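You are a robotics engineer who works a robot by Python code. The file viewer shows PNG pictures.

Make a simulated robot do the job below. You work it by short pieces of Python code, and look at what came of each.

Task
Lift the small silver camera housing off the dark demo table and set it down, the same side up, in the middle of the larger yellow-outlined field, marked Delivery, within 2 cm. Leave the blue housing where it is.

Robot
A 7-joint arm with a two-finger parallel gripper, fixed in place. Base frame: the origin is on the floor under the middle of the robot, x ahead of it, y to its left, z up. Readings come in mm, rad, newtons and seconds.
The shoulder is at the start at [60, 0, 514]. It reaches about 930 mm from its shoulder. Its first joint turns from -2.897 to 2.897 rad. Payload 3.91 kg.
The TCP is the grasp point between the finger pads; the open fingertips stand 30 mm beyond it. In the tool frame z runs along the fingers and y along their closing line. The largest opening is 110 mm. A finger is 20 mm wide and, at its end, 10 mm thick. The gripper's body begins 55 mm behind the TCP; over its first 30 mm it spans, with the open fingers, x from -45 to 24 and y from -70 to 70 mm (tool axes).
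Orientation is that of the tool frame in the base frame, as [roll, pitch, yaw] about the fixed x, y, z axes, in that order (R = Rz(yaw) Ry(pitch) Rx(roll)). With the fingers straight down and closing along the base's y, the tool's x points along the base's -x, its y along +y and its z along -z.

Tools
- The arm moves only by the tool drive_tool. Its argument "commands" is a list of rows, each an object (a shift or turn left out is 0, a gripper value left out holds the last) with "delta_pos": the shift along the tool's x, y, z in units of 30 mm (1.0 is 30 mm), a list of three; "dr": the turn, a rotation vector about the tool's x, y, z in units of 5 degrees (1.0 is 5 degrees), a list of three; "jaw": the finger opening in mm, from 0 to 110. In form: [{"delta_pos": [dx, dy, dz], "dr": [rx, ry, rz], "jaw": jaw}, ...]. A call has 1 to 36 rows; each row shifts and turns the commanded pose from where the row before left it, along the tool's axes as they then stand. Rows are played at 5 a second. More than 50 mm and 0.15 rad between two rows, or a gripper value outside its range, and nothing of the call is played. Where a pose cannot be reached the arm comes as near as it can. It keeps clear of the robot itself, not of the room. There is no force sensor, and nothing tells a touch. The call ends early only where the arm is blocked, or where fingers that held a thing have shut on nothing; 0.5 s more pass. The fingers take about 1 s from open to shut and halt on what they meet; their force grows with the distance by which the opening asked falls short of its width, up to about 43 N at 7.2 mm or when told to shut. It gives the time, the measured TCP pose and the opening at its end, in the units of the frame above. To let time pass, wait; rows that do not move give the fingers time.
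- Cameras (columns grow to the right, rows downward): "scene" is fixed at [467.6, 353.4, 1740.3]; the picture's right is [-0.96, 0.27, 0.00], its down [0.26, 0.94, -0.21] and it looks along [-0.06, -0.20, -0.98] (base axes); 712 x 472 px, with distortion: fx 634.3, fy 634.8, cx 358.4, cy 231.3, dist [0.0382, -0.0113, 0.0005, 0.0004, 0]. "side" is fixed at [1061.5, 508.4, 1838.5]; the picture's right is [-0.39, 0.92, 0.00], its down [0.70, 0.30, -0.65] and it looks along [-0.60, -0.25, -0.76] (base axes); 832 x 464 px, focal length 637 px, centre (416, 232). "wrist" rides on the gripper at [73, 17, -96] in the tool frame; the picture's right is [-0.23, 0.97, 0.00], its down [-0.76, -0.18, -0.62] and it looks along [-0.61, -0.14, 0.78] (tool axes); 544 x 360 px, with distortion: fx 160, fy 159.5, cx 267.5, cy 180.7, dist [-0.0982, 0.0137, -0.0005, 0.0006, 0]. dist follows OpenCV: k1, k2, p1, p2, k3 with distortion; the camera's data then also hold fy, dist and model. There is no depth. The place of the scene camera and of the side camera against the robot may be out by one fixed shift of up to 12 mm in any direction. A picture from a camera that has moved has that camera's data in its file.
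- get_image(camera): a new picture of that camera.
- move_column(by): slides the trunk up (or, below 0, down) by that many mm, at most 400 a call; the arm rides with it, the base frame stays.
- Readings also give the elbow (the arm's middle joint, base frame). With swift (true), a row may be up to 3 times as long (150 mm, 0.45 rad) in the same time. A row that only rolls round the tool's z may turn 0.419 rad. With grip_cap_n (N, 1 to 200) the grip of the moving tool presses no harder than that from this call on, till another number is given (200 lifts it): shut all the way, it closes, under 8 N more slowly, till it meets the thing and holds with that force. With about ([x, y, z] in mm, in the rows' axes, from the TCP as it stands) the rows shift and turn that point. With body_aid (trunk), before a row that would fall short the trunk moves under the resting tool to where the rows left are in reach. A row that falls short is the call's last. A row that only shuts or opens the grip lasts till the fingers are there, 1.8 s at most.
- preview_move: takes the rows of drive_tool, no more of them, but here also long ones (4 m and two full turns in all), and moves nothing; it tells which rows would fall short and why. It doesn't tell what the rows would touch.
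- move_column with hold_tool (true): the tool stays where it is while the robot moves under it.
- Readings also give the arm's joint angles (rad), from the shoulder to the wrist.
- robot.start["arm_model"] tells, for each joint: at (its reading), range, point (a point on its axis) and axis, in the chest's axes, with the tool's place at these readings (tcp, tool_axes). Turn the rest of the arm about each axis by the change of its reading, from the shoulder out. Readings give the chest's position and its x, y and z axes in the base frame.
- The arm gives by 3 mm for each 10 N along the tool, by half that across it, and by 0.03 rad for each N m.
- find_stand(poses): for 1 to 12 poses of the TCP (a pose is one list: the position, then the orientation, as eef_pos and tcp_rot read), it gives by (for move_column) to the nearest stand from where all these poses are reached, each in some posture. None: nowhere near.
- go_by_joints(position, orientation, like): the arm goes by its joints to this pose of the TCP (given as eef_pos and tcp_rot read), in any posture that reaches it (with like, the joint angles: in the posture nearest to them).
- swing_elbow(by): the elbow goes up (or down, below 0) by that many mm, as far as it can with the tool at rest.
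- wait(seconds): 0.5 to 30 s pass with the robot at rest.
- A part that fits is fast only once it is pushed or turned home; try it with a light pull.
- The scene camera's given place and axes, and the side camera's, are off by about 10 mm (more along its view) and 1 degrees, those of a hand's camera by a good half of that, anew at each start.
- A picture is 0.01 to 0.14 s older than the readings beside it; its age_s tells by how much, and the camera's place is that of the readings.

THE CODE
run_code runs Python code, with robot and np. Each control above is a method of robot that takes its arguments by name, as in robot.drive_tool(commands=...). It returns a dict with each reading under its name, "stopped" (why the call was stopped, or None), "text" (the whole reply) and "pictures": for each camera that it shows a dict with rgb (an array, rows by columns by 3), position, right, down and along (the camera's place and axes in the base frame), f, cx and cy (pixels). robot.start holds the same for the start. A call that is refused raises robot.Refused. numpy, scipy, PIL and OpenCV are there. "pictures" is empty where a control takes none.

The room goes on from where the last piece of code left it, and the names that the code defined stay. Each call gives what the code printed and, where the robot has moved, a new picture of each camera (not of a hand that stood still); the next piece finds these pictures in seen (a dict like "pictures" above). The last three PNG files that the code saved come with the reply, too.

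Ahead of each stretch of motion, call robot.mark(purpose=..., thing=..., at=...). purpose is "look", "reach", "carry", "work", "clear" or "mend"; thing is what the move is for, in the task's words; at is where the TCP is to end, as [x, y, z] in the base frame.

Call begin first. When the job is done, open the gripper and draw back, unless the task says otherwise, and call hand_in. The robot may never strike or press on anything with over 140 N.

Request:
begin()

```text
The code runs in /workdir/runs/start0.
time_s: 0.0
eef_pos: [338.1, -0.8, 831.2]
tcp_rot: [-3.14, 0.0, -3.14]
finger_gap: 109.9
joint angles: [0.068, -0.199, 0.045, 1.44, 0.01, 1.901, -0.019]
elbow: [23.4, 1.9, 886.0]
trunk travel left (down, up): [-69.0, 121.0]
chest position: [0.5, 0.5, 513.4]
chest axes: [[1.0, 0.0, -0.0004], [0.0, 1.0, -0.0011], [0.0004, 0.0011, 1.0]]
at 0 s; pictures: scene, wrist, side
```

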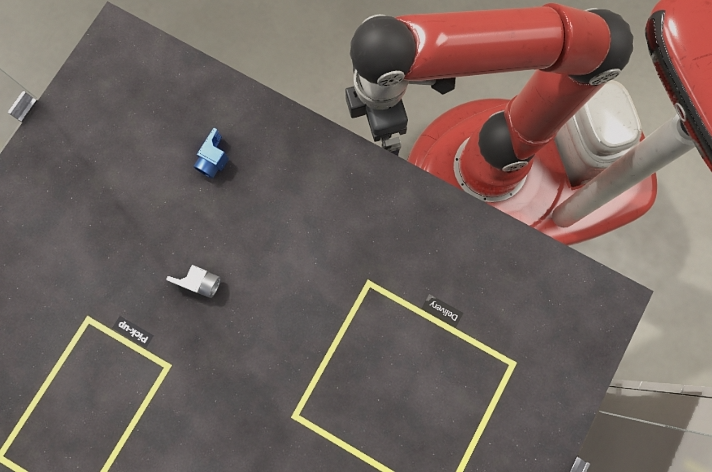

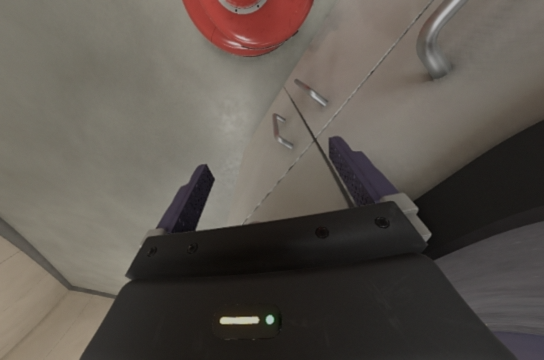

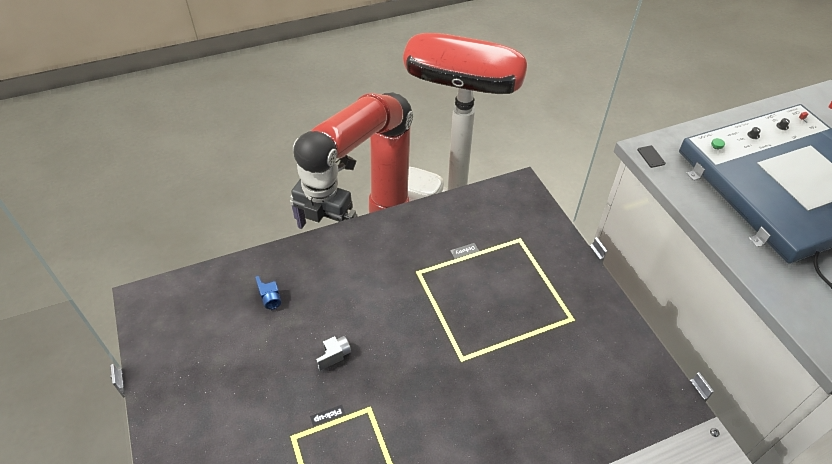

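```python
import cv2, json
from PIL import Image
S=robot.start
for k,v in S.items():
    if k!='pictures': print(k, v)
for c,p in S['pictures'].items():
    print(c,{k:v for k,v in p.items() if k!='rgb'}, p['rgb'].shape)
def crop(img,x0,y0,x1,y1,s,name):
    im=Image.fromarray(img[y0:y1,x0:x1]).resize(((x1-x0)*s,(y1-y0)*s),Image.BICUBIC); im.save(name)
P=S['pictures']
crop(P['scene']['rgb'],155,245,245,315,10,'a.png')
crop(P['side']['rgb'],295,320,375,385,12,'b.png')
Image.fromarray(P['scene']['rgb']).resize((1424,944),Image.BICUBIC).save('c.png')
```

```text
stopped None
text time_s: 0.0
eef_pos: [338.1, -0.8, 831.2]
tcp_rot: [-3.14, 0.0, -3.14]
finger_gap: 109.9
joint angles: [0.068, -0.199, 0.045, 1.44, 0.01, 1.901, -0.019]
elbow: [23.4, 1.9, 886.0]
trunk travel left (down, up): [-69.0, 121.0]
chest position: [0.5, 0.5, 513.4]
chest axes: [[1.0, 0.0, -0.0004], [0.0, 1.0, -0.0011], [0.0004, 0.0011, 1.0]]
time_s 0.0
eef_pos [338.1, -0.8, 831.2]
tcp_rot [-3.14, 0.0, -3.14]
finger_gap 109.9
joint angles [0.068, -0.199, 0.045, 1.44, 0.01, 1.901, -0.019]
elbow [23.4, 1.9, 886.0]
trunk travel left (down, up) [-69.0, 121.0]
chest position [0.5, 0.5, 513.4]
chest axes [[1.0, 0.0, -0.0004], [0.0, 1.0, -0.0011], [0.0004, 0.0011, 1.0]]
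arm_model {'at': [0.06824, -0.19967, 0.04608, 1.4399, 0.0096, 1.90101, -0.0199], 'range': [[-2.86234, 2.86234], [-1.46608, 2.05949], [-2.56563, 2.56563], [0.03491, 2.56563], [-2.86234, 2.86234], [-2.00713, 2.00713], [-3.00197, 3.00197]], 'point': [[59.9, -0.4, -167.3], [59.8, -0.6, 0.2], [37.5, 0.8, 110.3], [22.8, 3.3, 374.7], [115.1, 1.7, 446.6], [337.3, -2.8, 522.9], [337.3, -2.7, 452.9]], 'axis': [[0.0004, 0.0011, -1.0], [0.0682, 0.9977, 0.0011], [-0.1982, 0.0124, 0.9801], [0.023, 0.9997, -0.008], [0.9457, -0.0192, 0.3246], [0.0199, 0.9998, 0.0011], [0.0004, 0.0011, -1.0]], 'slides': [False, False, False, False, False, False, False], 'tcp': [337.4, -2.6, 317.9], 'tool_axes': [[-1.0, 0.0001, -0.0004], [0.0001, 1.0, 0.0011], [0.0004, 0.0011, -1.0]]}
scene {'position': array([ 467.6,  353.4, 1740.3]), 'right': array([-0.9635,  0.2677,  0.    ]), 'down': array([ 0.2618,  0.9422, -0.209 ]), 'along': array([-0.056 , -0.2013, -0.9779]), 'f': 634.3, 'cx': 358.4, 'cy': 231.3, 'fy': 634.8, 'dist': array([ 0.0382, -0.0113,  0.0005,  0.0004,  0.    ]), 'model': 'radial', 'age_s': 0.026} (472, 712, 3)
wrist {'position': array([265.2,  16.3, 926.9]), 'right': array([0.2265, 0.974 , 0.001 ]), 'down': array([ 0.7616, -0.1778,  0.6232]), 'along': array([ 0.6071, -0.1404, -0.7821]), 'f': 160.0, 'cx': 267.5, 'cy': 180.7, 'fy': 159.5, 'dist': array([-0.0982,  0.0137, -0.0005,  0.0006,  0.    ]), 'model': 'radial', 'age_s': 0.027} (360, 544, 3)
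side {'position': array([1061.5,  508.4, 1838.5]), 'right': array([-0.3926,  0.9197,  0.    ]), 'down': array([ 0.7005,  0.299 , -0.648 ]), 'along': array([-0.596 , -0.2544, -0.7616]), 'f': 637.4, 'cx': 416.0, 'cy': 232.0, 'age_s': 0.036} (464, 832, 3)
at 0 s; pictures: a.png, b.png, c.png
```

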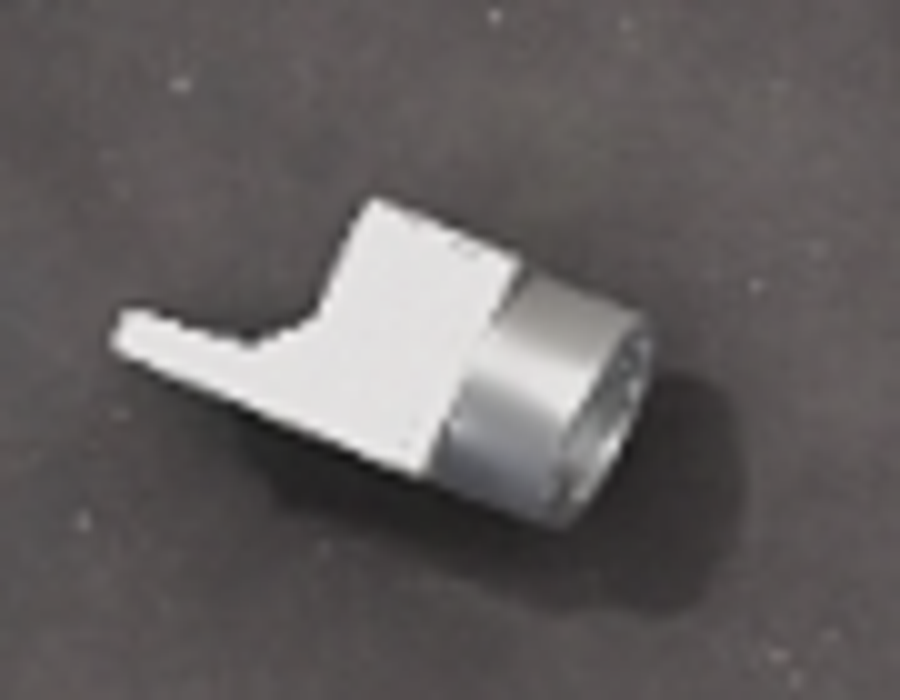

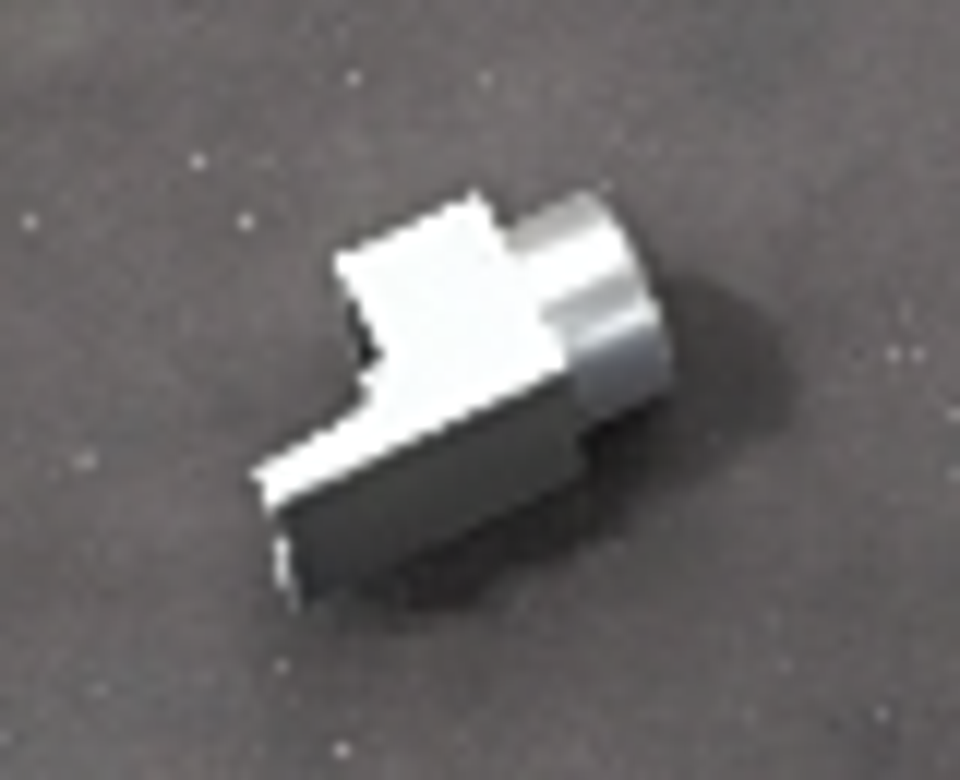

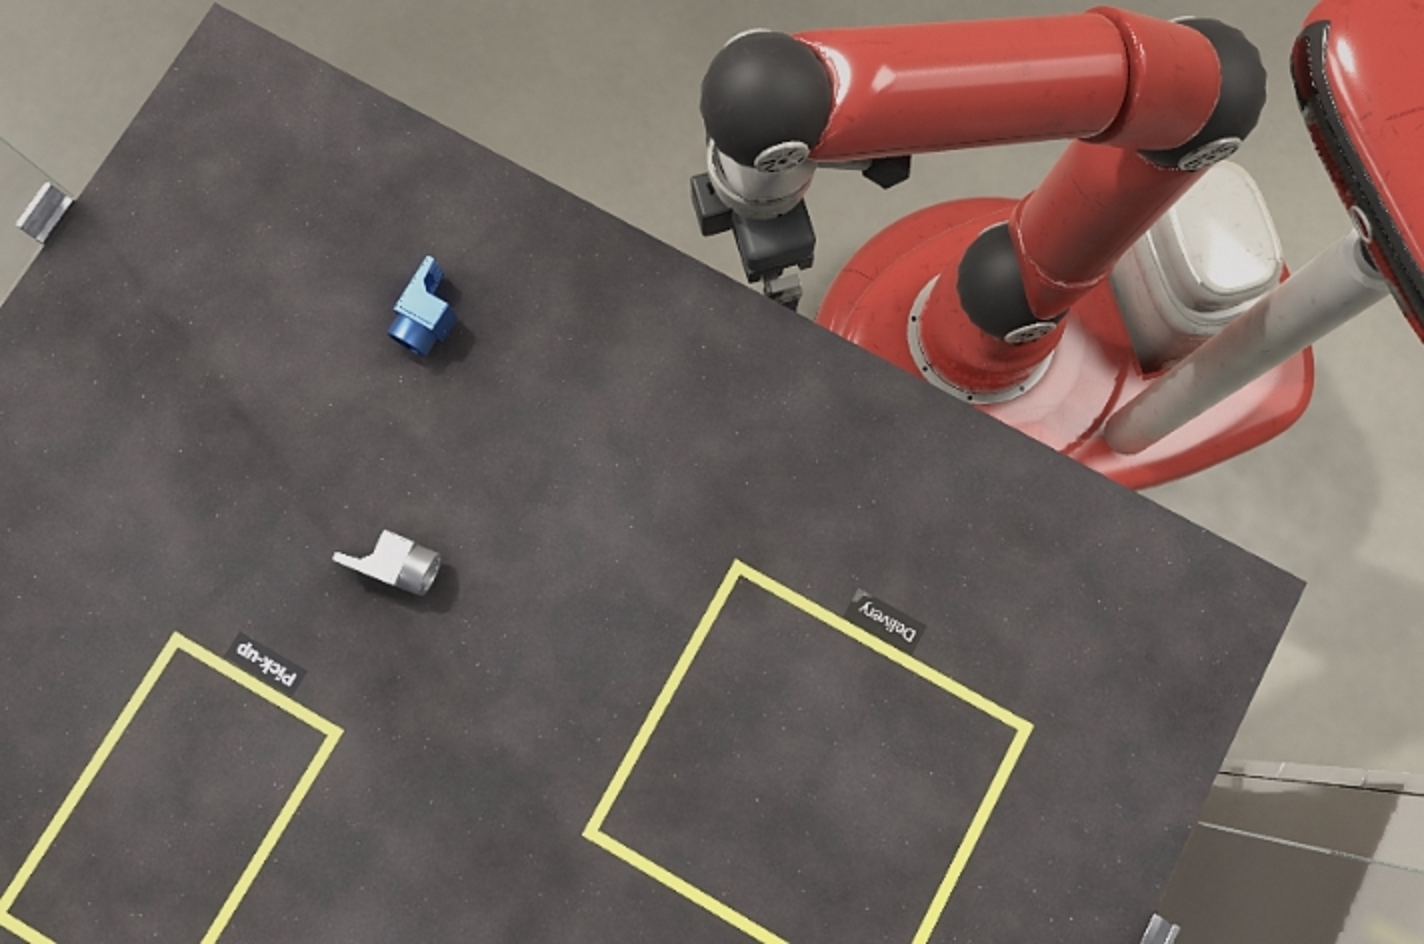

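```python
def ray(p,uv):
    K=np.array([[p['f'],0,p['cx']],[0,p.get('fy',p['f']),p['cy']],[0,0,1.]])
    d=np.array(p.get('dist',np.zeros(5)),float)
    xy=cv2.undistortPointsIter(np.array([[uv]],float),K,d,None,None,(3,100,1e-9))[0,0]
    v=xy[0]*np.array(p['right'])+xy[1]*np.array(p['down'])+np.array(p['along'])
    return np.array(p['position'],float),v/np.linalg.norm(v)
def proj(p,X):
    K=np.array([[p['f'],0,p['cx']],[0,p.get('fy',p['f']),p['cy']],[0,0,1.]])
    d=np.array(p.get('dist',np.zeros(5)),float)
    R=np.array([p['right'],p['down'],p['along']])
    Xc=(np.atleast_2d(X)-p['position'])@R.T
    return cv2.projectPoints(Xc.astype(float),np.zeros(3),np.zeros(3),K,d)[0][:,0]
def tri(rs):
    A=np.zeros((3,3));b=np.zeros(3)
    for o,v in rs:
        M=np.eye(3)-np.outer(v,v);A+=M;b+=M@o
    X=np.linalg.solve(A,b)
    return X,[np.linalg.norm(np.cross(X-o,v)) for o,v in rs]
def onz(p,uv,z):
    o,v=ray(p,uv);return o+v*(z-o[2])/v[2]
pts={'D1':((368.2,279.3),(416,271.5)),'D2':((516.2,362.5),(520.5,238.5)),'D3':((291,417),(461.5,360.5)),
'P1':((87.5,316),(290.5,436)),'P2':((171.5,365),(371,407)),'T1':((108,1),(112,287.5)),'T2':((653,291),(530.5,166.5)),
'h1':((155+37.3-.5,245+19.6-.5),(295+335/12-.5,320+260/12-.5)),'h2':((155+52.2-.5,245+26-.5),(295+477/12-.5,320+192/12-.5)),
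'h3':((155+42-.5,245+47.6-.5),(295+567/12-.5,320+362/12-.5)),'h4':((155+11-.5,245+34.6-.5),(295+272/12-.5,320+510/12-.5))}
for k,(a,b) in pts.items():
    X,e=tri([ray(P['scene'],a),ray(P['side'],b)]);print(k,X.round(1),np.round(e,1))
Image.fromarray(P['side']['rgb']).resize((1664,928),Image.BICUBIC).save('a.png')
Image.fromarray(P['wrist']['rgb']).resize((1632,1080),Image.BICUBIC).save('b.png')
```

```text
D1 [426.8 243.7 919.1] [5.8 5.8]
D2 [275.8 394.3 917.7] [6.9 6.9]
D3 [565.3 382.7 924.7] [6.1 6.1]
P1 [783.3 193.9 925.6] [5.5 5.5]
P2 [694.2 282.4 923.1] [5.2 5.2]
T1 [ 673.4 -233.   924.6] [3. 3.]
T2 [ 76.4 355.1 914.3] [6.7 6.7]
h1 [636.3 170.6 952.7] [5.3 5.3]
h2 [620.  183.5 953.6] [5.5 5.5]
h3 [638.1 206.4 953.6] [5.5 5.5]
h4 [671.9 180.3 952. ] [5. 5.]
at 0 s; pictures: a.png, b.png
```

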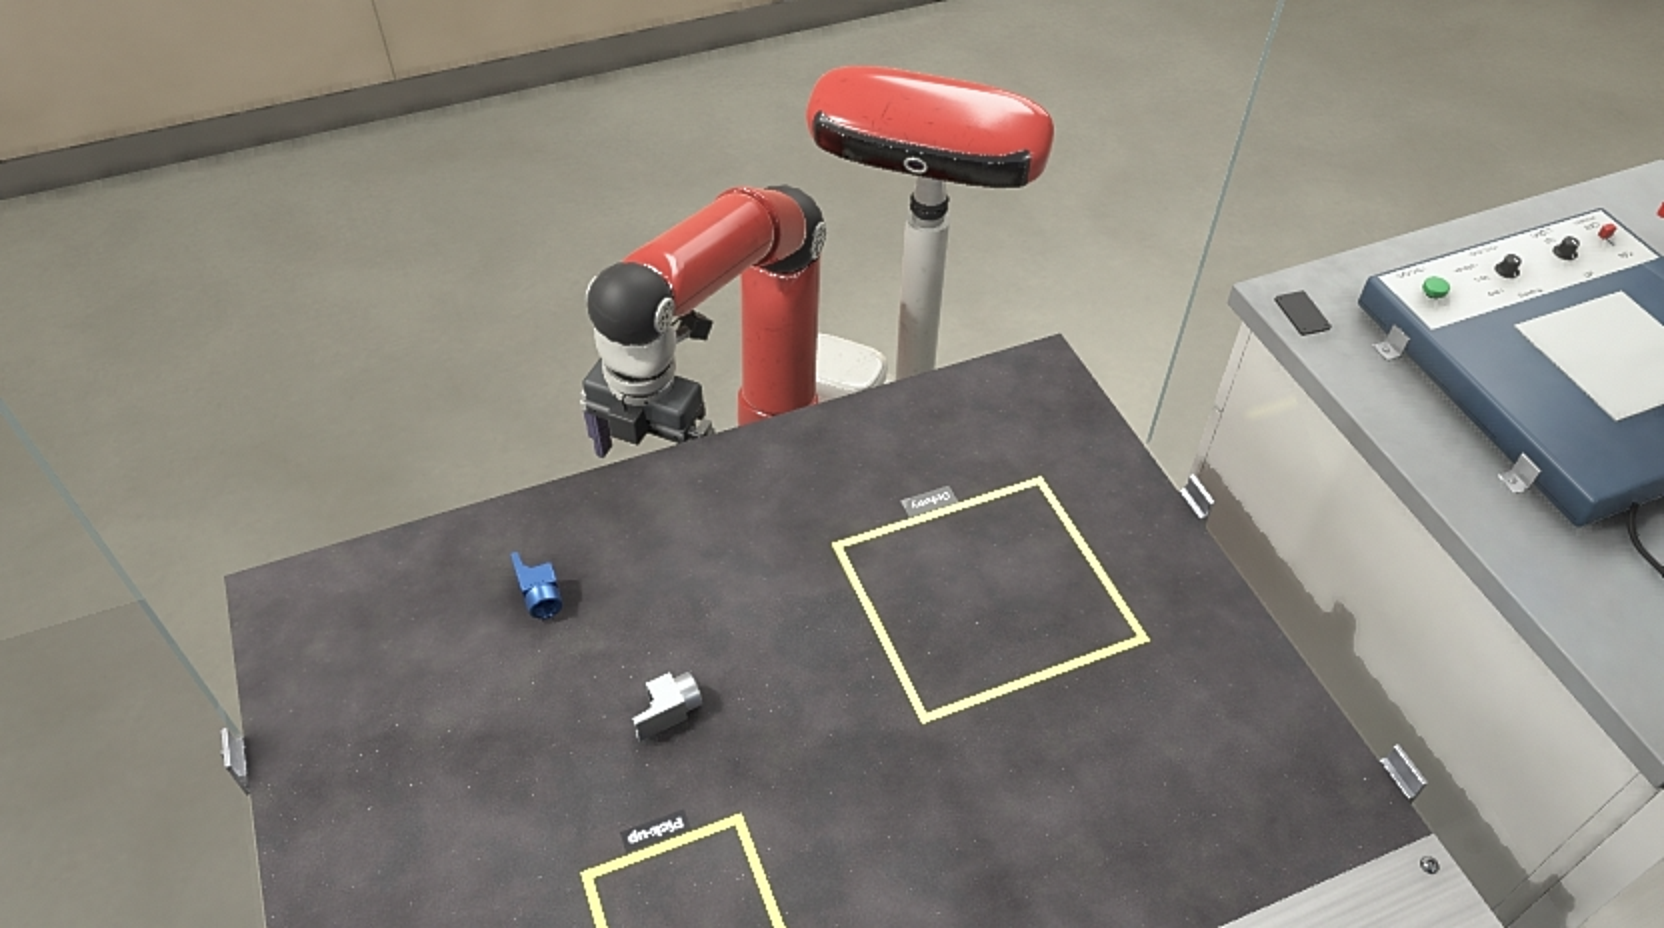

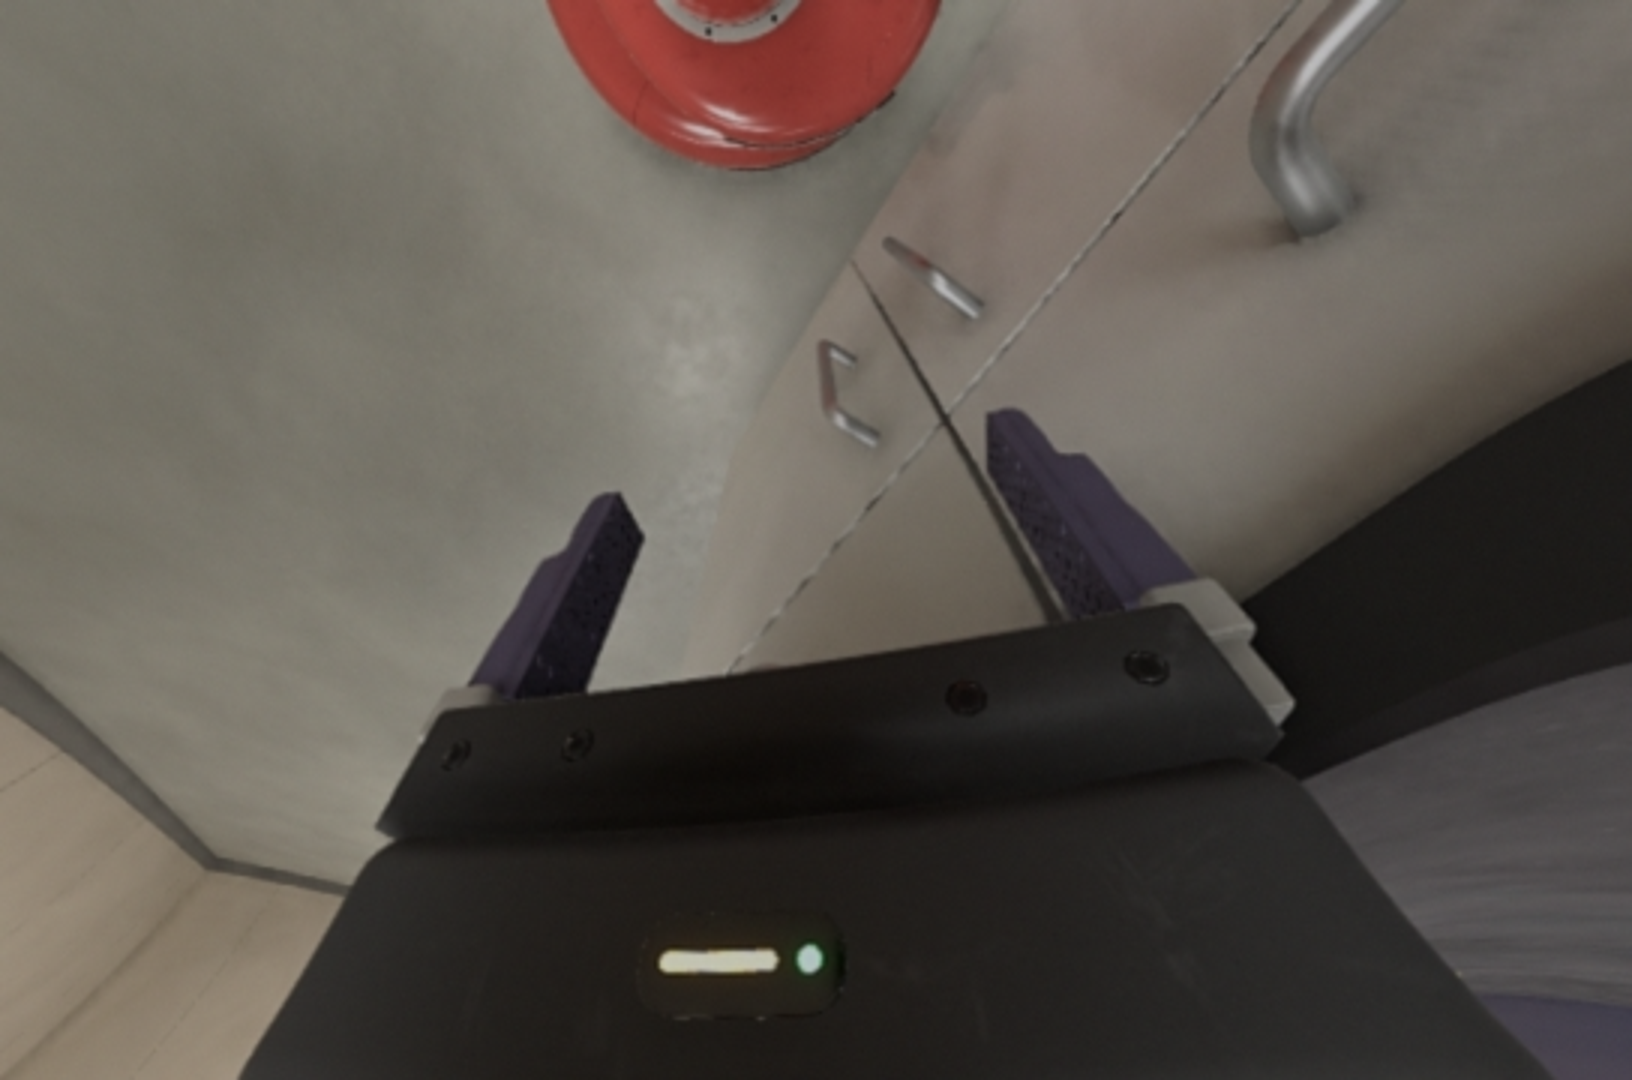

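```python
W=P['wrist']
n=np.array([588.1,597.0,0]);n/=np.linalg.norm(n)
print('edge dist by fixed cams', n@np.array([673.4,-233,0]), 'cam', n@W['position'], 'finger', n@np.array([348,69,0]))
for name,l in {'lower':[(1245,600),(1400,487),(1625,363)],'mid':[(1300,740),(1450,665),(1625,615)],'top':[(1308,775),(1450,708),(1625,663)],'far':[(1480,985),(1625,1005)],'drawer':[(735,665),(945,420),(1295,5)],'floor':[(720,530),(850,260),(1000,30)]}.items():
    for uv in l:
        o,v=ray(W,(uv[0]/3-.33,uv[1]/3-.33)); print(name,v.round(3), 'slope dz/dn',round(v[2]/(v@n),3))
g=np.clip(255*(W['rgb']/255.)**0.5,0,255).astype(np.uint8)
crop(g,380,100,544,360,5,'a.png')
crop(P['scene']['rgb'],330,40,480,170,7,'b.png')
crop(P['side']['rgb'],275,120,385,240,8,'c.png')
```

```text
edge dist by fixed cams 306.5879144662538 cam 197.72324673065629 finger 293.37367795266493
lower [ 0.656  0.573 -0.491] slope dz/dn -0.566
lower [ 0.471  0.734 -0.489] slope dz/dn -0.573
lower [ 0.314  0.832 -0.457] slope dz/dn -0.561
mid [ 0.763  0.571 -0.303] slope dz/dn -0.321
mid [ 0.628  0.715 -0.308] slope dz/dn -0.324
mid [ 0.529  0.797 -0.291] slope dz/dn -0.31
top [ 0.785  0.563 -0.26 ] slope dz/dn -0.274
top [ 0.663  0.698 -0.269] slope dz/dn -0.279
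top [ 0.566  0.783 -0.257] slope dz/dn -0.269
far [ 0.813  0.58  -0.037] slope dz/dn -0.038
far [ 0.768  0.639 -0.032] slope dz/dn -0.032
drawer [ 0.739 -0.313 -0.597] slope dz/dn -2.019
drawer [ 0.443  0.183 -0.878] slope dz/dn -1.99
drawer [-0.07   0.624 -0.778] slope dz/dn -1.969
floor [ 0.538 -0.301 -0.787] slope dz/dn -4.815
floor [ 0.138  0.056 -0.989] slope dz/dn -7.207
floor [-0.134  0.323 -0.937] slope dz/dn -6.889
at 0 s; pictures: a.png, b.png, c.png
```

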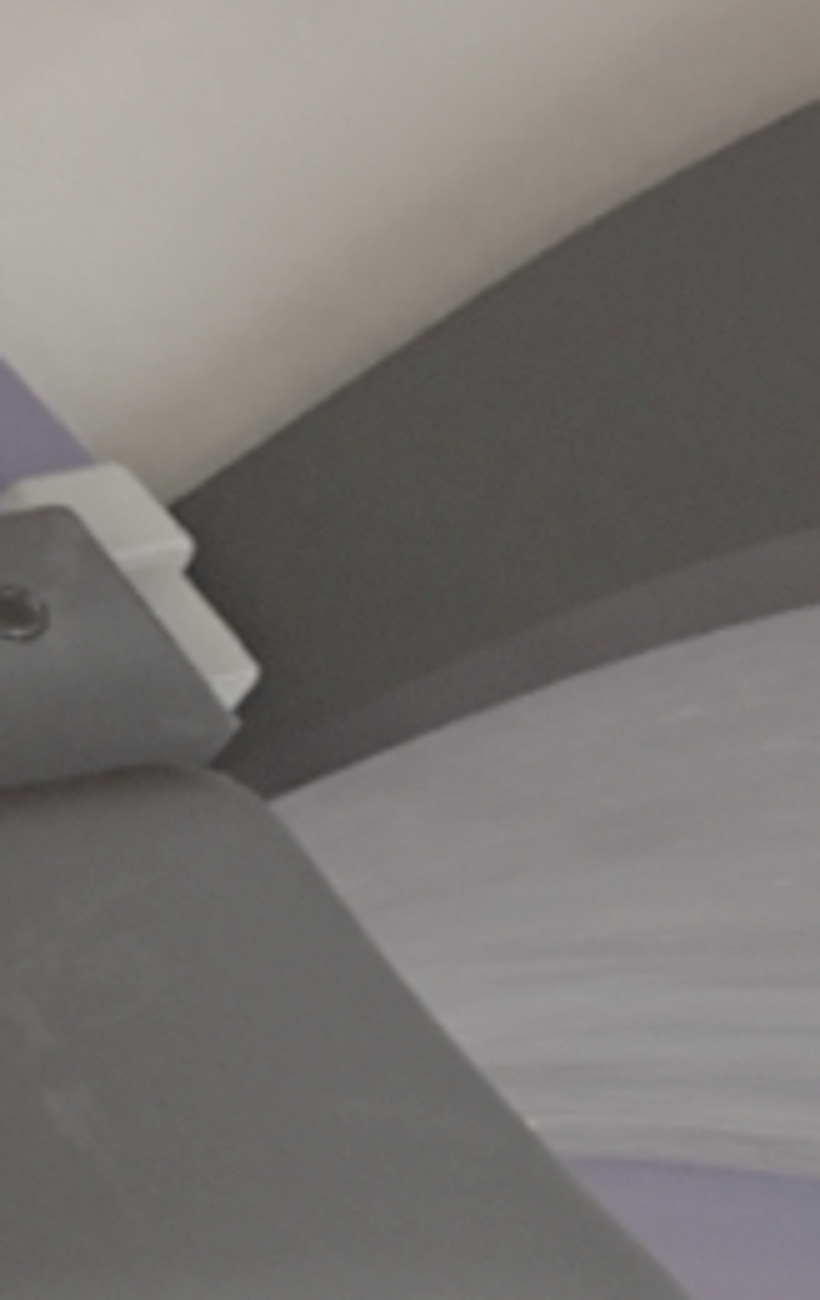

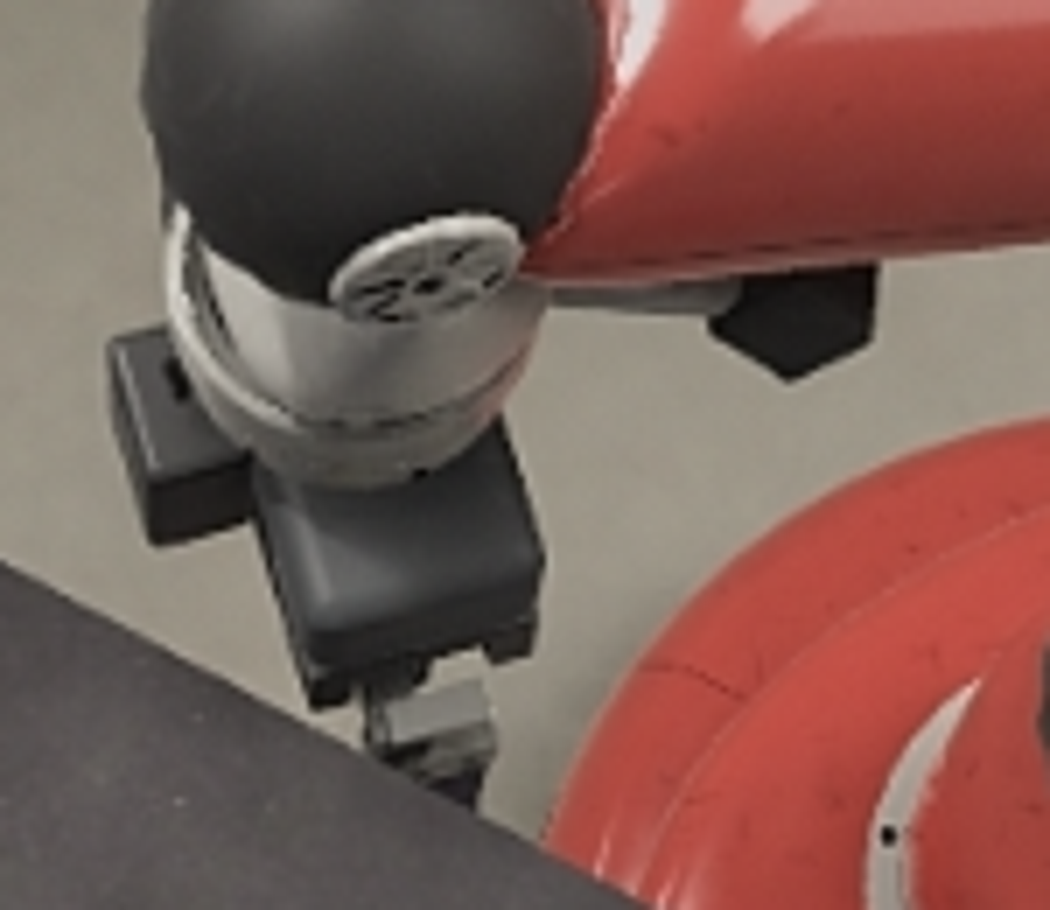

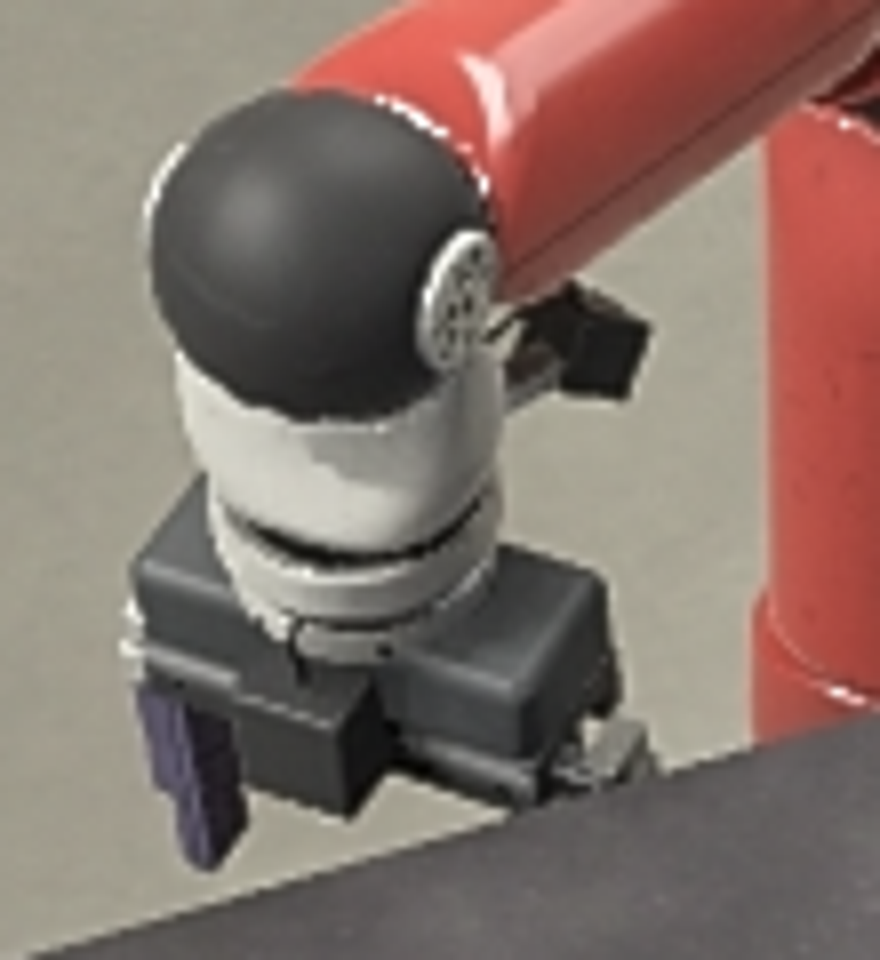

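```python
from scipy.spatial.transform import Rotation as Ro
AM=S['arm_model']
def fk(q,chest=None,axes=None):
    chest=np.array(S['chest position'] if chest is None else chest); A=np.array(S['chest axes'] if axes is None else axes).T
    R=np.eye(3);t=np.zeros(3);pts=[]
    for i in range(7):
        p=np.array(AM['point'][i]);a=np.array(AM['axis'][i]);a=a/np.linalg.norm(a)
        pts.append(R@p+t)
        Ri=Ro.from_rotvec(a*(q[i]-AM['at'][i])).as_matrix()
        t=t+R@(p-Ri@p);R=R@Ri
    tcp=R@np.array(AM['tcp'])+t; Rt=R@np.array(AM['tool_axes']).T
    return A@tcp+chest,A@Rt,np.array(pts)@A.T+chest
tcp,Rt,J=fk(AM['at']);print(tcp,J.round(1))
for c in('scene','side'): print(c,proj(P[c],J[[0,1,3,5]]).round(1))
crop(P['scene']['rgb'],340,0,640,210,5,'a.png')
crop(P['side']['rgb'],280,80,430,240,7,'b.png')
```

```text
[338.02716  -1.75031 831.1679 ] [[ 6.0300e+01 -1.0000e-01  3.4610e+02]
 [ 6.0300e+01 -1.0000e-01  5.1360e+02]
 [ 3.8000e+01  1.4000e+00  6.2370e+02]
 [ 2.3400e+01  4.2000e+00  8.8810e+02]
 [ 1.1580e+02  2.7000e+00  9.6000e+02]
 [ 3.3800e+02 -1.7000e+00  1.0362e+03]
 [ 3.3800e+02 -1.7000e+00  9.6620e+02]]
scene [[488.3 166.6]
 [504.8 141.1]
 [588.7  47.3]
 [383.1  47.7]]
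side [[390.5 270.9]
 [388.6 233.9]
 [391.7 118.4]
 [315.3 156.2]]
at 0 s; pictures: a.png, b.png
```

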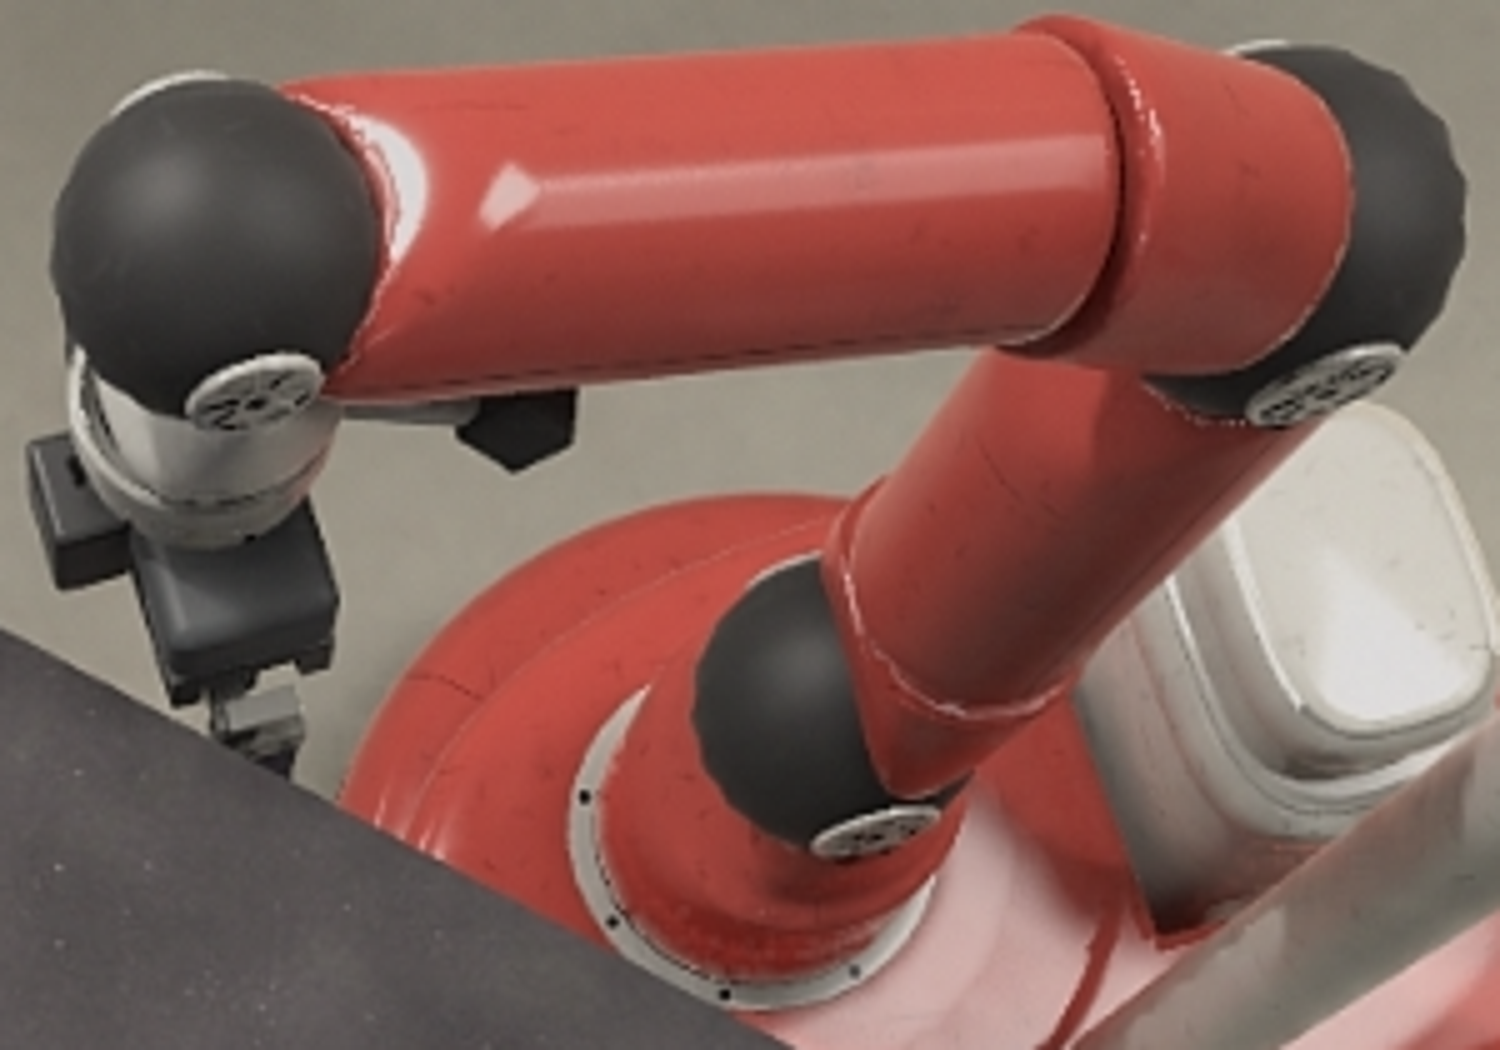

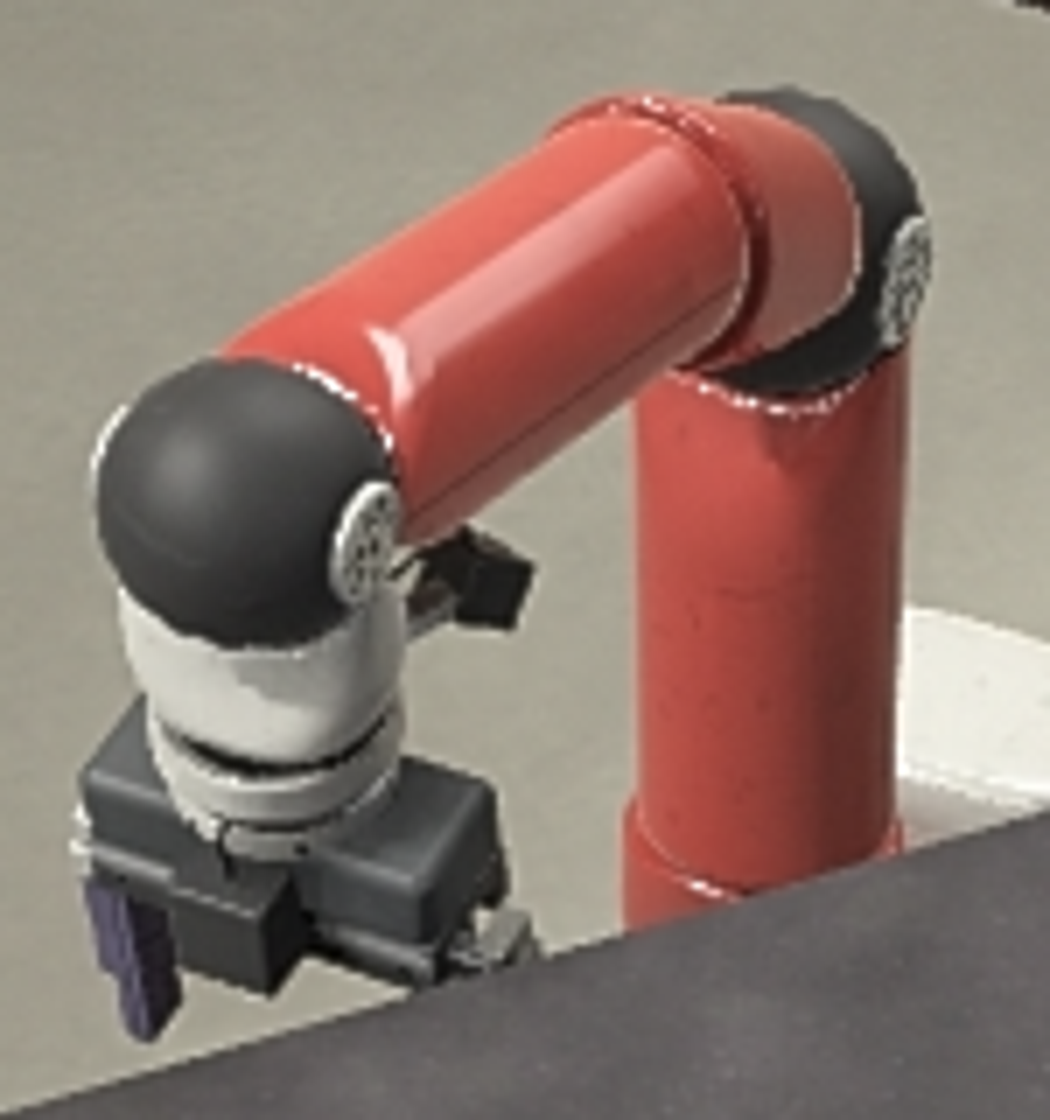

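```python
from scipy.optimize import least_squares
from scipy.ndimage import map_coordinates
def yel(img):
    f=img.astype(float);return (f[...,0]+f[...,1])/2
def fitline(img,a,b,w=7):
    Y=yel(img);a=np.array(a,float);b=np.array(b,float);d=(b-a)/np.linalg.norm(b-a);nn=np.array([-d[1],d[0]]);out=[]
    for t in np.linspace(.1,.9,50):
        c=a+(b-a)*t;s=np.arange(-w,w+.01,.25);pp=c+s[:,None]*nn
        if pp[:,1].max()>img.shape[0]-1 or pp.min()<0 or pp[:,0].max()>img.shape[1]-1: continue
        v=map_coordinates(Y,[pp[:,1],pp[:,0]],order=1);v=np.clip(v-(v.max()+v.min())/2,0,None)
        out.append(c+nn*(v@s)/v.sum())
    out=np.array(out);vx,vy,x0,y0=cv2.fitLine(out.astype(np.float32),cv2.DIST_HUBER,0,.01,.01).ravel()
    return np.cross([x0,y0,1],[x0+vx*100,y0+vy*100,1])
def quad(img,cs,w=7):
    L=[fitline(img,cs[i],cs[(i+1)%4],w) for i in range(4)]
    o=[np.cross(L[i-1],L[i]) for i in range(4)];return np.array([x[:2]/x[2] for x in o])
Dsc=quad(P['scene']['rgb'],[(369.5,284),(512,364),(444,503),(296,415.5)])
Dsd=quad(P['side']['rgb'],[(418.5,273),(519.5,240.5),(571.5,319),(462.5,358)],5)
def two(img,cs,w):
    L=[fitline(img,cs[i],cs[i+1],w) for i in range(3)]
    o=[np.cross(L[i],L[i+1]) for i in range(2)];return np.array([x[:2]/x[2] for x in o])
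Psc=two(P['scene']['rgb'],[(3,455),(89,320),(167,367),(104,470)],7)
Psd=two(P['side']['rgb'],[(300,463),(293,438),(369,410),(389,463)],5)
print(Dsc,Dsd,Psc,Psd)
def adj(p,x):
    q=dict(p);R=Ro.from_rotvec(np.radians(x[3:6])).as_matrix()
    q['position']=p['position']+x[:3]
    for k in('right','down','along'):q[k]=R@p[k]
    return q
tab_sc=np.vstack([Dsc,Psc,[(107.5,0.7),(653,290.7)]]);tab_sd=np.vstack([Dsd,Psd,[(112,287.7),(530,166.7)]])
edge_uv=[(u/3-.33,v/3-.33) for u,v in [(1308,775),(1450,708),(1625,663)]]
marks=[('scene',np.array([338,-1,1036.2]),(383.5,49.1)),('scene',np.array([23.4,2.5,887]),(594.5,45.9)),('scene',J[1],(507.1,140.1)),
       ('side',np.array([338,-1,1036.2]),(314.5,151.2)),('side',np.array([23.4,2.5,887]),(390.6,112.4)),('side',np.array([348,-60,801]),(280+143/7-.5,80+1040/7-.5))]
def res(x):
    C={'scene':adj(P['scene'],x[:6]),'side':adj(P['side'],x[6:12])};z=x[12];r=[]
    for a,b in zip(tab_sc,tab_sd):
        r+=list((proj(C['side'],onz(C['scene'],a,z))[0]-b)/0.5)
    for c,X,uv in marks: r+=list((proj(C[c],X)[0]-uv)/1.2)
    A=onz(C['scene'],tab_sc[6],z);B=onz(C['scene'],tab_sc[7],z);N=np.cross(A-W['position'],B-W['position']);N/=np.linalg.norm(N)
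    for uv in edge_uv[::2]: r.append(ray(W,uv)[1]@N/0.05)
    r+=list(x[:3]/12)+list(x[3:6]/.8)+list(x[6:9]/12)+list(x[9:12]/.8)
    return np.array(r)
sol=least_squares(res,np.r_[np.zeros(12),900]);print(sol.x.round(2),sol.fun.round(1));print('sd',np.sqrt(np.diag(np.linalg.inv(sol.jac.T@sol.jac))).round(1))
C={'scene':adj(P['scene'],sol.x[:6]),'side':adj(P['side'],sol.x[6:12])};ZT=sol.x[12]
T=np.array([onz(C['scene'],a,ZT) for a in tab_sc]);print(T.round(1));print('centre',T[:4].mean(0),[np.linalg.norm(T[i]-T[(i+1)%4]).round(1) for i in range(4)])
H={}
for k in('h1','h2','h3','h4'):
    X,e=tri([ray(C['scene'],pts[k][0]),ray(C['side'],pts[k][1])]);H[k]=X;print(k,X.round(1),np.round(e,1))
print('cam cube',tri([ray(C['scene'],(443,81)),ray(C['side'],(347.5,162))]))
print('blue',tri([ray(C['scene'],(210,153)),ray(C['side'],(268,287))]))
```

```text
[[368.42680477 282.90928945]
 [512.58097292 363.37480079]
 [442.76190888 503.75791538]
 [294.35045033 415.66477871]] [[418.00219921 272.26833475]
 [519.4202845  239.64746462]
 [571.3490185  318.67622656]
 [461.76296773 358.72827234]] [[ 87.71820478 319.08333913]
 [167.52035782 365.91951322]] [[292.8287534  437.13738311]
 [368.68224852 409.05959342]]
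[-6.8800e+00 -1.4840e+01 -1.5910e+01  3.9000e-01 -3.0000e-01  2.0000e-02
  6.2600e+00  8.9000e-01 -2.5900e+00  4.2000e-01  1.0000e-02  9.0000e-02
  8.9849e+02] [ 0.2  0.4  0.2  0.4 -0.1  0.  -0.3  0.1  0.1  0.1  0.  -0.1  0.  -0.2
 -0.  -1.   0.2 -0.4 -0.5 -0.1  0.8  0.5 -0.  -0.5 -0.7  1.4  0.5 -0.1
  0.1  0.2 -0.6 -1.2 -1.3  0.5 -0.4  0.   0.5  0.1 -0.2  0.5  0.   0.1]
sd [3.7 3.9 4.2 0.2 0.2 0.3 5.2 5.9 5.9 0.2 0.2 0.3 2.6]
[[ 423.7  244.2  898.5]
 [ 275.2  391.5  898.5]
 [ 409.5  526.5  898.5]
 [ 558.   379.5  898.5]
 [ 784.   192.   898.5]
 [ 697.9  277.4  898.5]
 [ 672.7 -244.3  898.5]
 [  72.3  351.7  898.5]]
centre [416.57271453 385.42233869 898.48580739] [np.float64(209.2), np.float64(190.4), np.float64(208.9), np.float64(190.6)]
h1 [634.  164.4 928.2] [0.1 0.1]
h2 [617.5 177.6 929.4] [0.2 0.2]
h3 [635.8 200.8 929. ] [0.1 0.1]
h4 [670.2 174.2 926.9] [0.2 0.2]
cam cube (array([260.08110267,  20.0555974 , 947.75877321]), [np.float64(0.30595774782486235), np.float64(0.30595774782483665)])
blue (array([578.65060827,  28.17154837, 931.72760036]), [np.float64(0.24602432543015673), np.float64(0.24602432543017766)])
at 0 s; pictures: none, as the robot has not moved
```

```python
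np.set_printoptions(suppress=True,linewidth=160)
R0=np.array([[-1,0,0],[0,1,0],[0,0,-1.]])
def ori(head,tilt): # fingers lean toward heading
    return Ro.from_euler('z',head,degrees=True).as_matrix()@Ro.from_euler('y',-tilt,degrees=True).as_matrix()@R0
def rpy(R): return Ro.from_matrix(R).as_euler('xyz')
ne=np.array([596.0,600.4,0]);ne/=np.linalg.norm(ne);de=ne@T[6];print('edge',ne,de)
def dtab(X):
    X=np.atleast_2d(X);a=de-X@ne;b=X[:,2]-ZT
    return np.where((a>0)&(b>0),np.hypot(a,b),np.maximum(a,b))
def clear(J):
    o=[]
    for i,j in((1,3),(3,4),(4,5)):
        o.append(dtab(np.linspace(J[i],J[j],30)).min())
    return np.round(o)
rg=np.array(AM['range'])
def ik(p,R,cz,q0,w=None):
    ch=np.array([.5,.5,cz])
    def f(q):
        t,Rt,_=fk(q,ch);return np.r_[t-p,300*Ro.from_matrix(Rt@R.T).as_rotvec(),.3*(q-q0),1.0*q[2]]
    s=least_squares(f,np.clip(q0,rg[:,0]+1e-3,rg[:,1]-1e-3),bounds=(rg[:,0],rg[:,1]));return s.x,np.linalg.norm(s.fun[:6]),fk(s.x,ch)[2]
q0=np.array(AM['at'])
Cb=np.array([635,182.6,ZT+18]);Dc=T[:4].mean(0)
for tilt in(20,30,35,40,45,50):
    R=ori(-38,tilt);p=Cb-R[:,2]*20
    q,e,Jx=ik(p,R,634,q0);print(tilt,p.round(),q.round(2),round(e,1),Jx[3].round(),clear(Jx),np.linalg.norm(Jx[5]-Jx[1]).round())
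    print('   ',robot.find_stand(poses=[list(p)+list(rpy(R))])['text'])
    for hd in(-38,-10,20):
        R=ori(hd,tilt);p=Dc+[0,0,18]-R[:,2]*20
        q,e,Jx=ik(p,R,634,q0);print('      place',hd,q.round(2),round(e,1),Jx[3].round(),clear(Jx),np.linalg.norm(Jx[5]-Jx[1]).round())
```

```text
edge [0.70450149 0.70970251 0.        ] 300.5041605828139
20 [630. 187. 935.] [-0.44  0.75 -0.13  0.21 -0.23  1.95  0.9 ] 21.4 [317. 116. 884.] [-5. -8. 80.] 724.0
    by: None
      place -38 [-1.17  0.6  -0.62  0.53 -0.01  2.01  1.32] 4.8 [172. 209. 927.] [ 42.  42. 113.] 715.0
      place -10 [-0.95  0.4   0.02  0.79 -0.33  1.79  1.04] 0.0 [165. 147. 964.] [101. 102. 142.] 694.0
      place 20 [-0.88  0.29  0.04  0.96 -0.2   1.59  0.53] 0.0 [150. 110. 983.] [140. 138. 157.] 673.0
30 [627. 189. 934.] [-0.48  0.75 -0.04  0.21 -0.47  1.89  0.91] 1.9 [312. 131. 882.] [-12. -14.  77.] 724.0
    by: None
      place -38 [-1.04  0.56 -0.02  0.58 -0.57  2.    1.45] 0.0 [176. 198. 932.] [ 49.  49. 115.] 711.0
      place -10 [-1.01  0.32  0.03  0.97 -0.5   1.64  1.12] 0.0 [141. 129. 978.] [132. 129. 148.] 672.0
      place 20 [-0.9   0.17  0.06  1.18 -0.3   1.36  0.6 ] 0.0 [121.  79. 997.] [180. 168. 170.] 641.0
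35 [626. 190. 933.] [-0.51  0.6  -0.02  0.54 -0.55  1.71  1.  ] 0.0 [272. 119. 922.] [ 34.  34. 104.] 714.0
    by: None
      place -38 [-1.08  0.53 -0.01  0.66 -0.66  1.97  1.47] 0.0 [167. 196. 937.] [ 58.  58. 115.] 706.0
      place -10 [-1.03  0.28  0.04  1.05 -0.58  1.58  1.17] 0.0 [131. 122. 983.] [144. 138. 150.] 661.0
      place 20 [-0.91  0.12  0.06  1.27 -0.37  1.25  0.65] 0.0 [ 108.   66. 1002.] [196. 178. 172.] 624.0
40 [625. 191. 932.] [-0.54  0.53 -0.02  0.71 -0.63  1.6   1.07] 0.0 [250. 113. 938.] [ 59.  59. 113.] 702.0
    by: None
      place -38 [-1.1   0.52 -0.01  0.72 -0.74  1.94  1.49] 0.0 [159. 195. 941.] [ 66.  65. 114.] 701.0
      place -10 [-1.06  0.25  0.04  1.13 -0.67  1.53  1.22] 0.0 [123. 115. 987.] [155. 144. 151.] 649.0
      place 20 [-0.92  0.07  0.07  1.37 -0.44  1.15  0.71] 0.0 [  97.   53. 1005.] [210. 184. 170.] 607.0
45 [624. 191. 931.] [-0.57  0.48 -0.02  0.83 -0.72  1.52  1.14] 0.0 [234. 110. 949.] [ 76.  74. 116.] 690.0
    by: None
      place -38 [-1.13  0.5  -0.01  0.79 -0.82  1.92  1.52] 0.0 [152. 193. 944.] [ 72.  70. 112.] 694.0
      place -10 [-1.08  0.23  0.05  1.2  -0.77  1.48  1.28] 0.0 [116. 108. 990.] [164. 148. 150.] 637.0
      place 20 [-0.94  0.03  0.08  1.45 -0.53  1.06  0.79] 0.0 [  87.   41. 1007.] [222. 189. 165.] 589.0
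50 [623. 192. 929.] [-0.59  0.44 -0.01  0.94 -0.81  1.45  1.21] 0.0 [222. 107. 957.] [ 89.  85. 117.] 677.0
    by: None
      place -38 [-1.15  0.49 -0.    0.85 -0.9   1.9   1.55] 0.0 [146. 192. 946.] [ 77.  73. 110.] 687.0
      place -10 [-1.11  0.21  0.05  1.27 -0.86  1.45  1.35] 0.0 [110. 103. 993.] [171. 150. 146.] 624.0
      place 20 [-0.95 -0.    0.09  1.53 -0.63  0.97  0.87] 0.0 [  79.   31. 1009.] [232. 193. 158.] 572.0
at 0 s; pictures: scene, wrist, side
```

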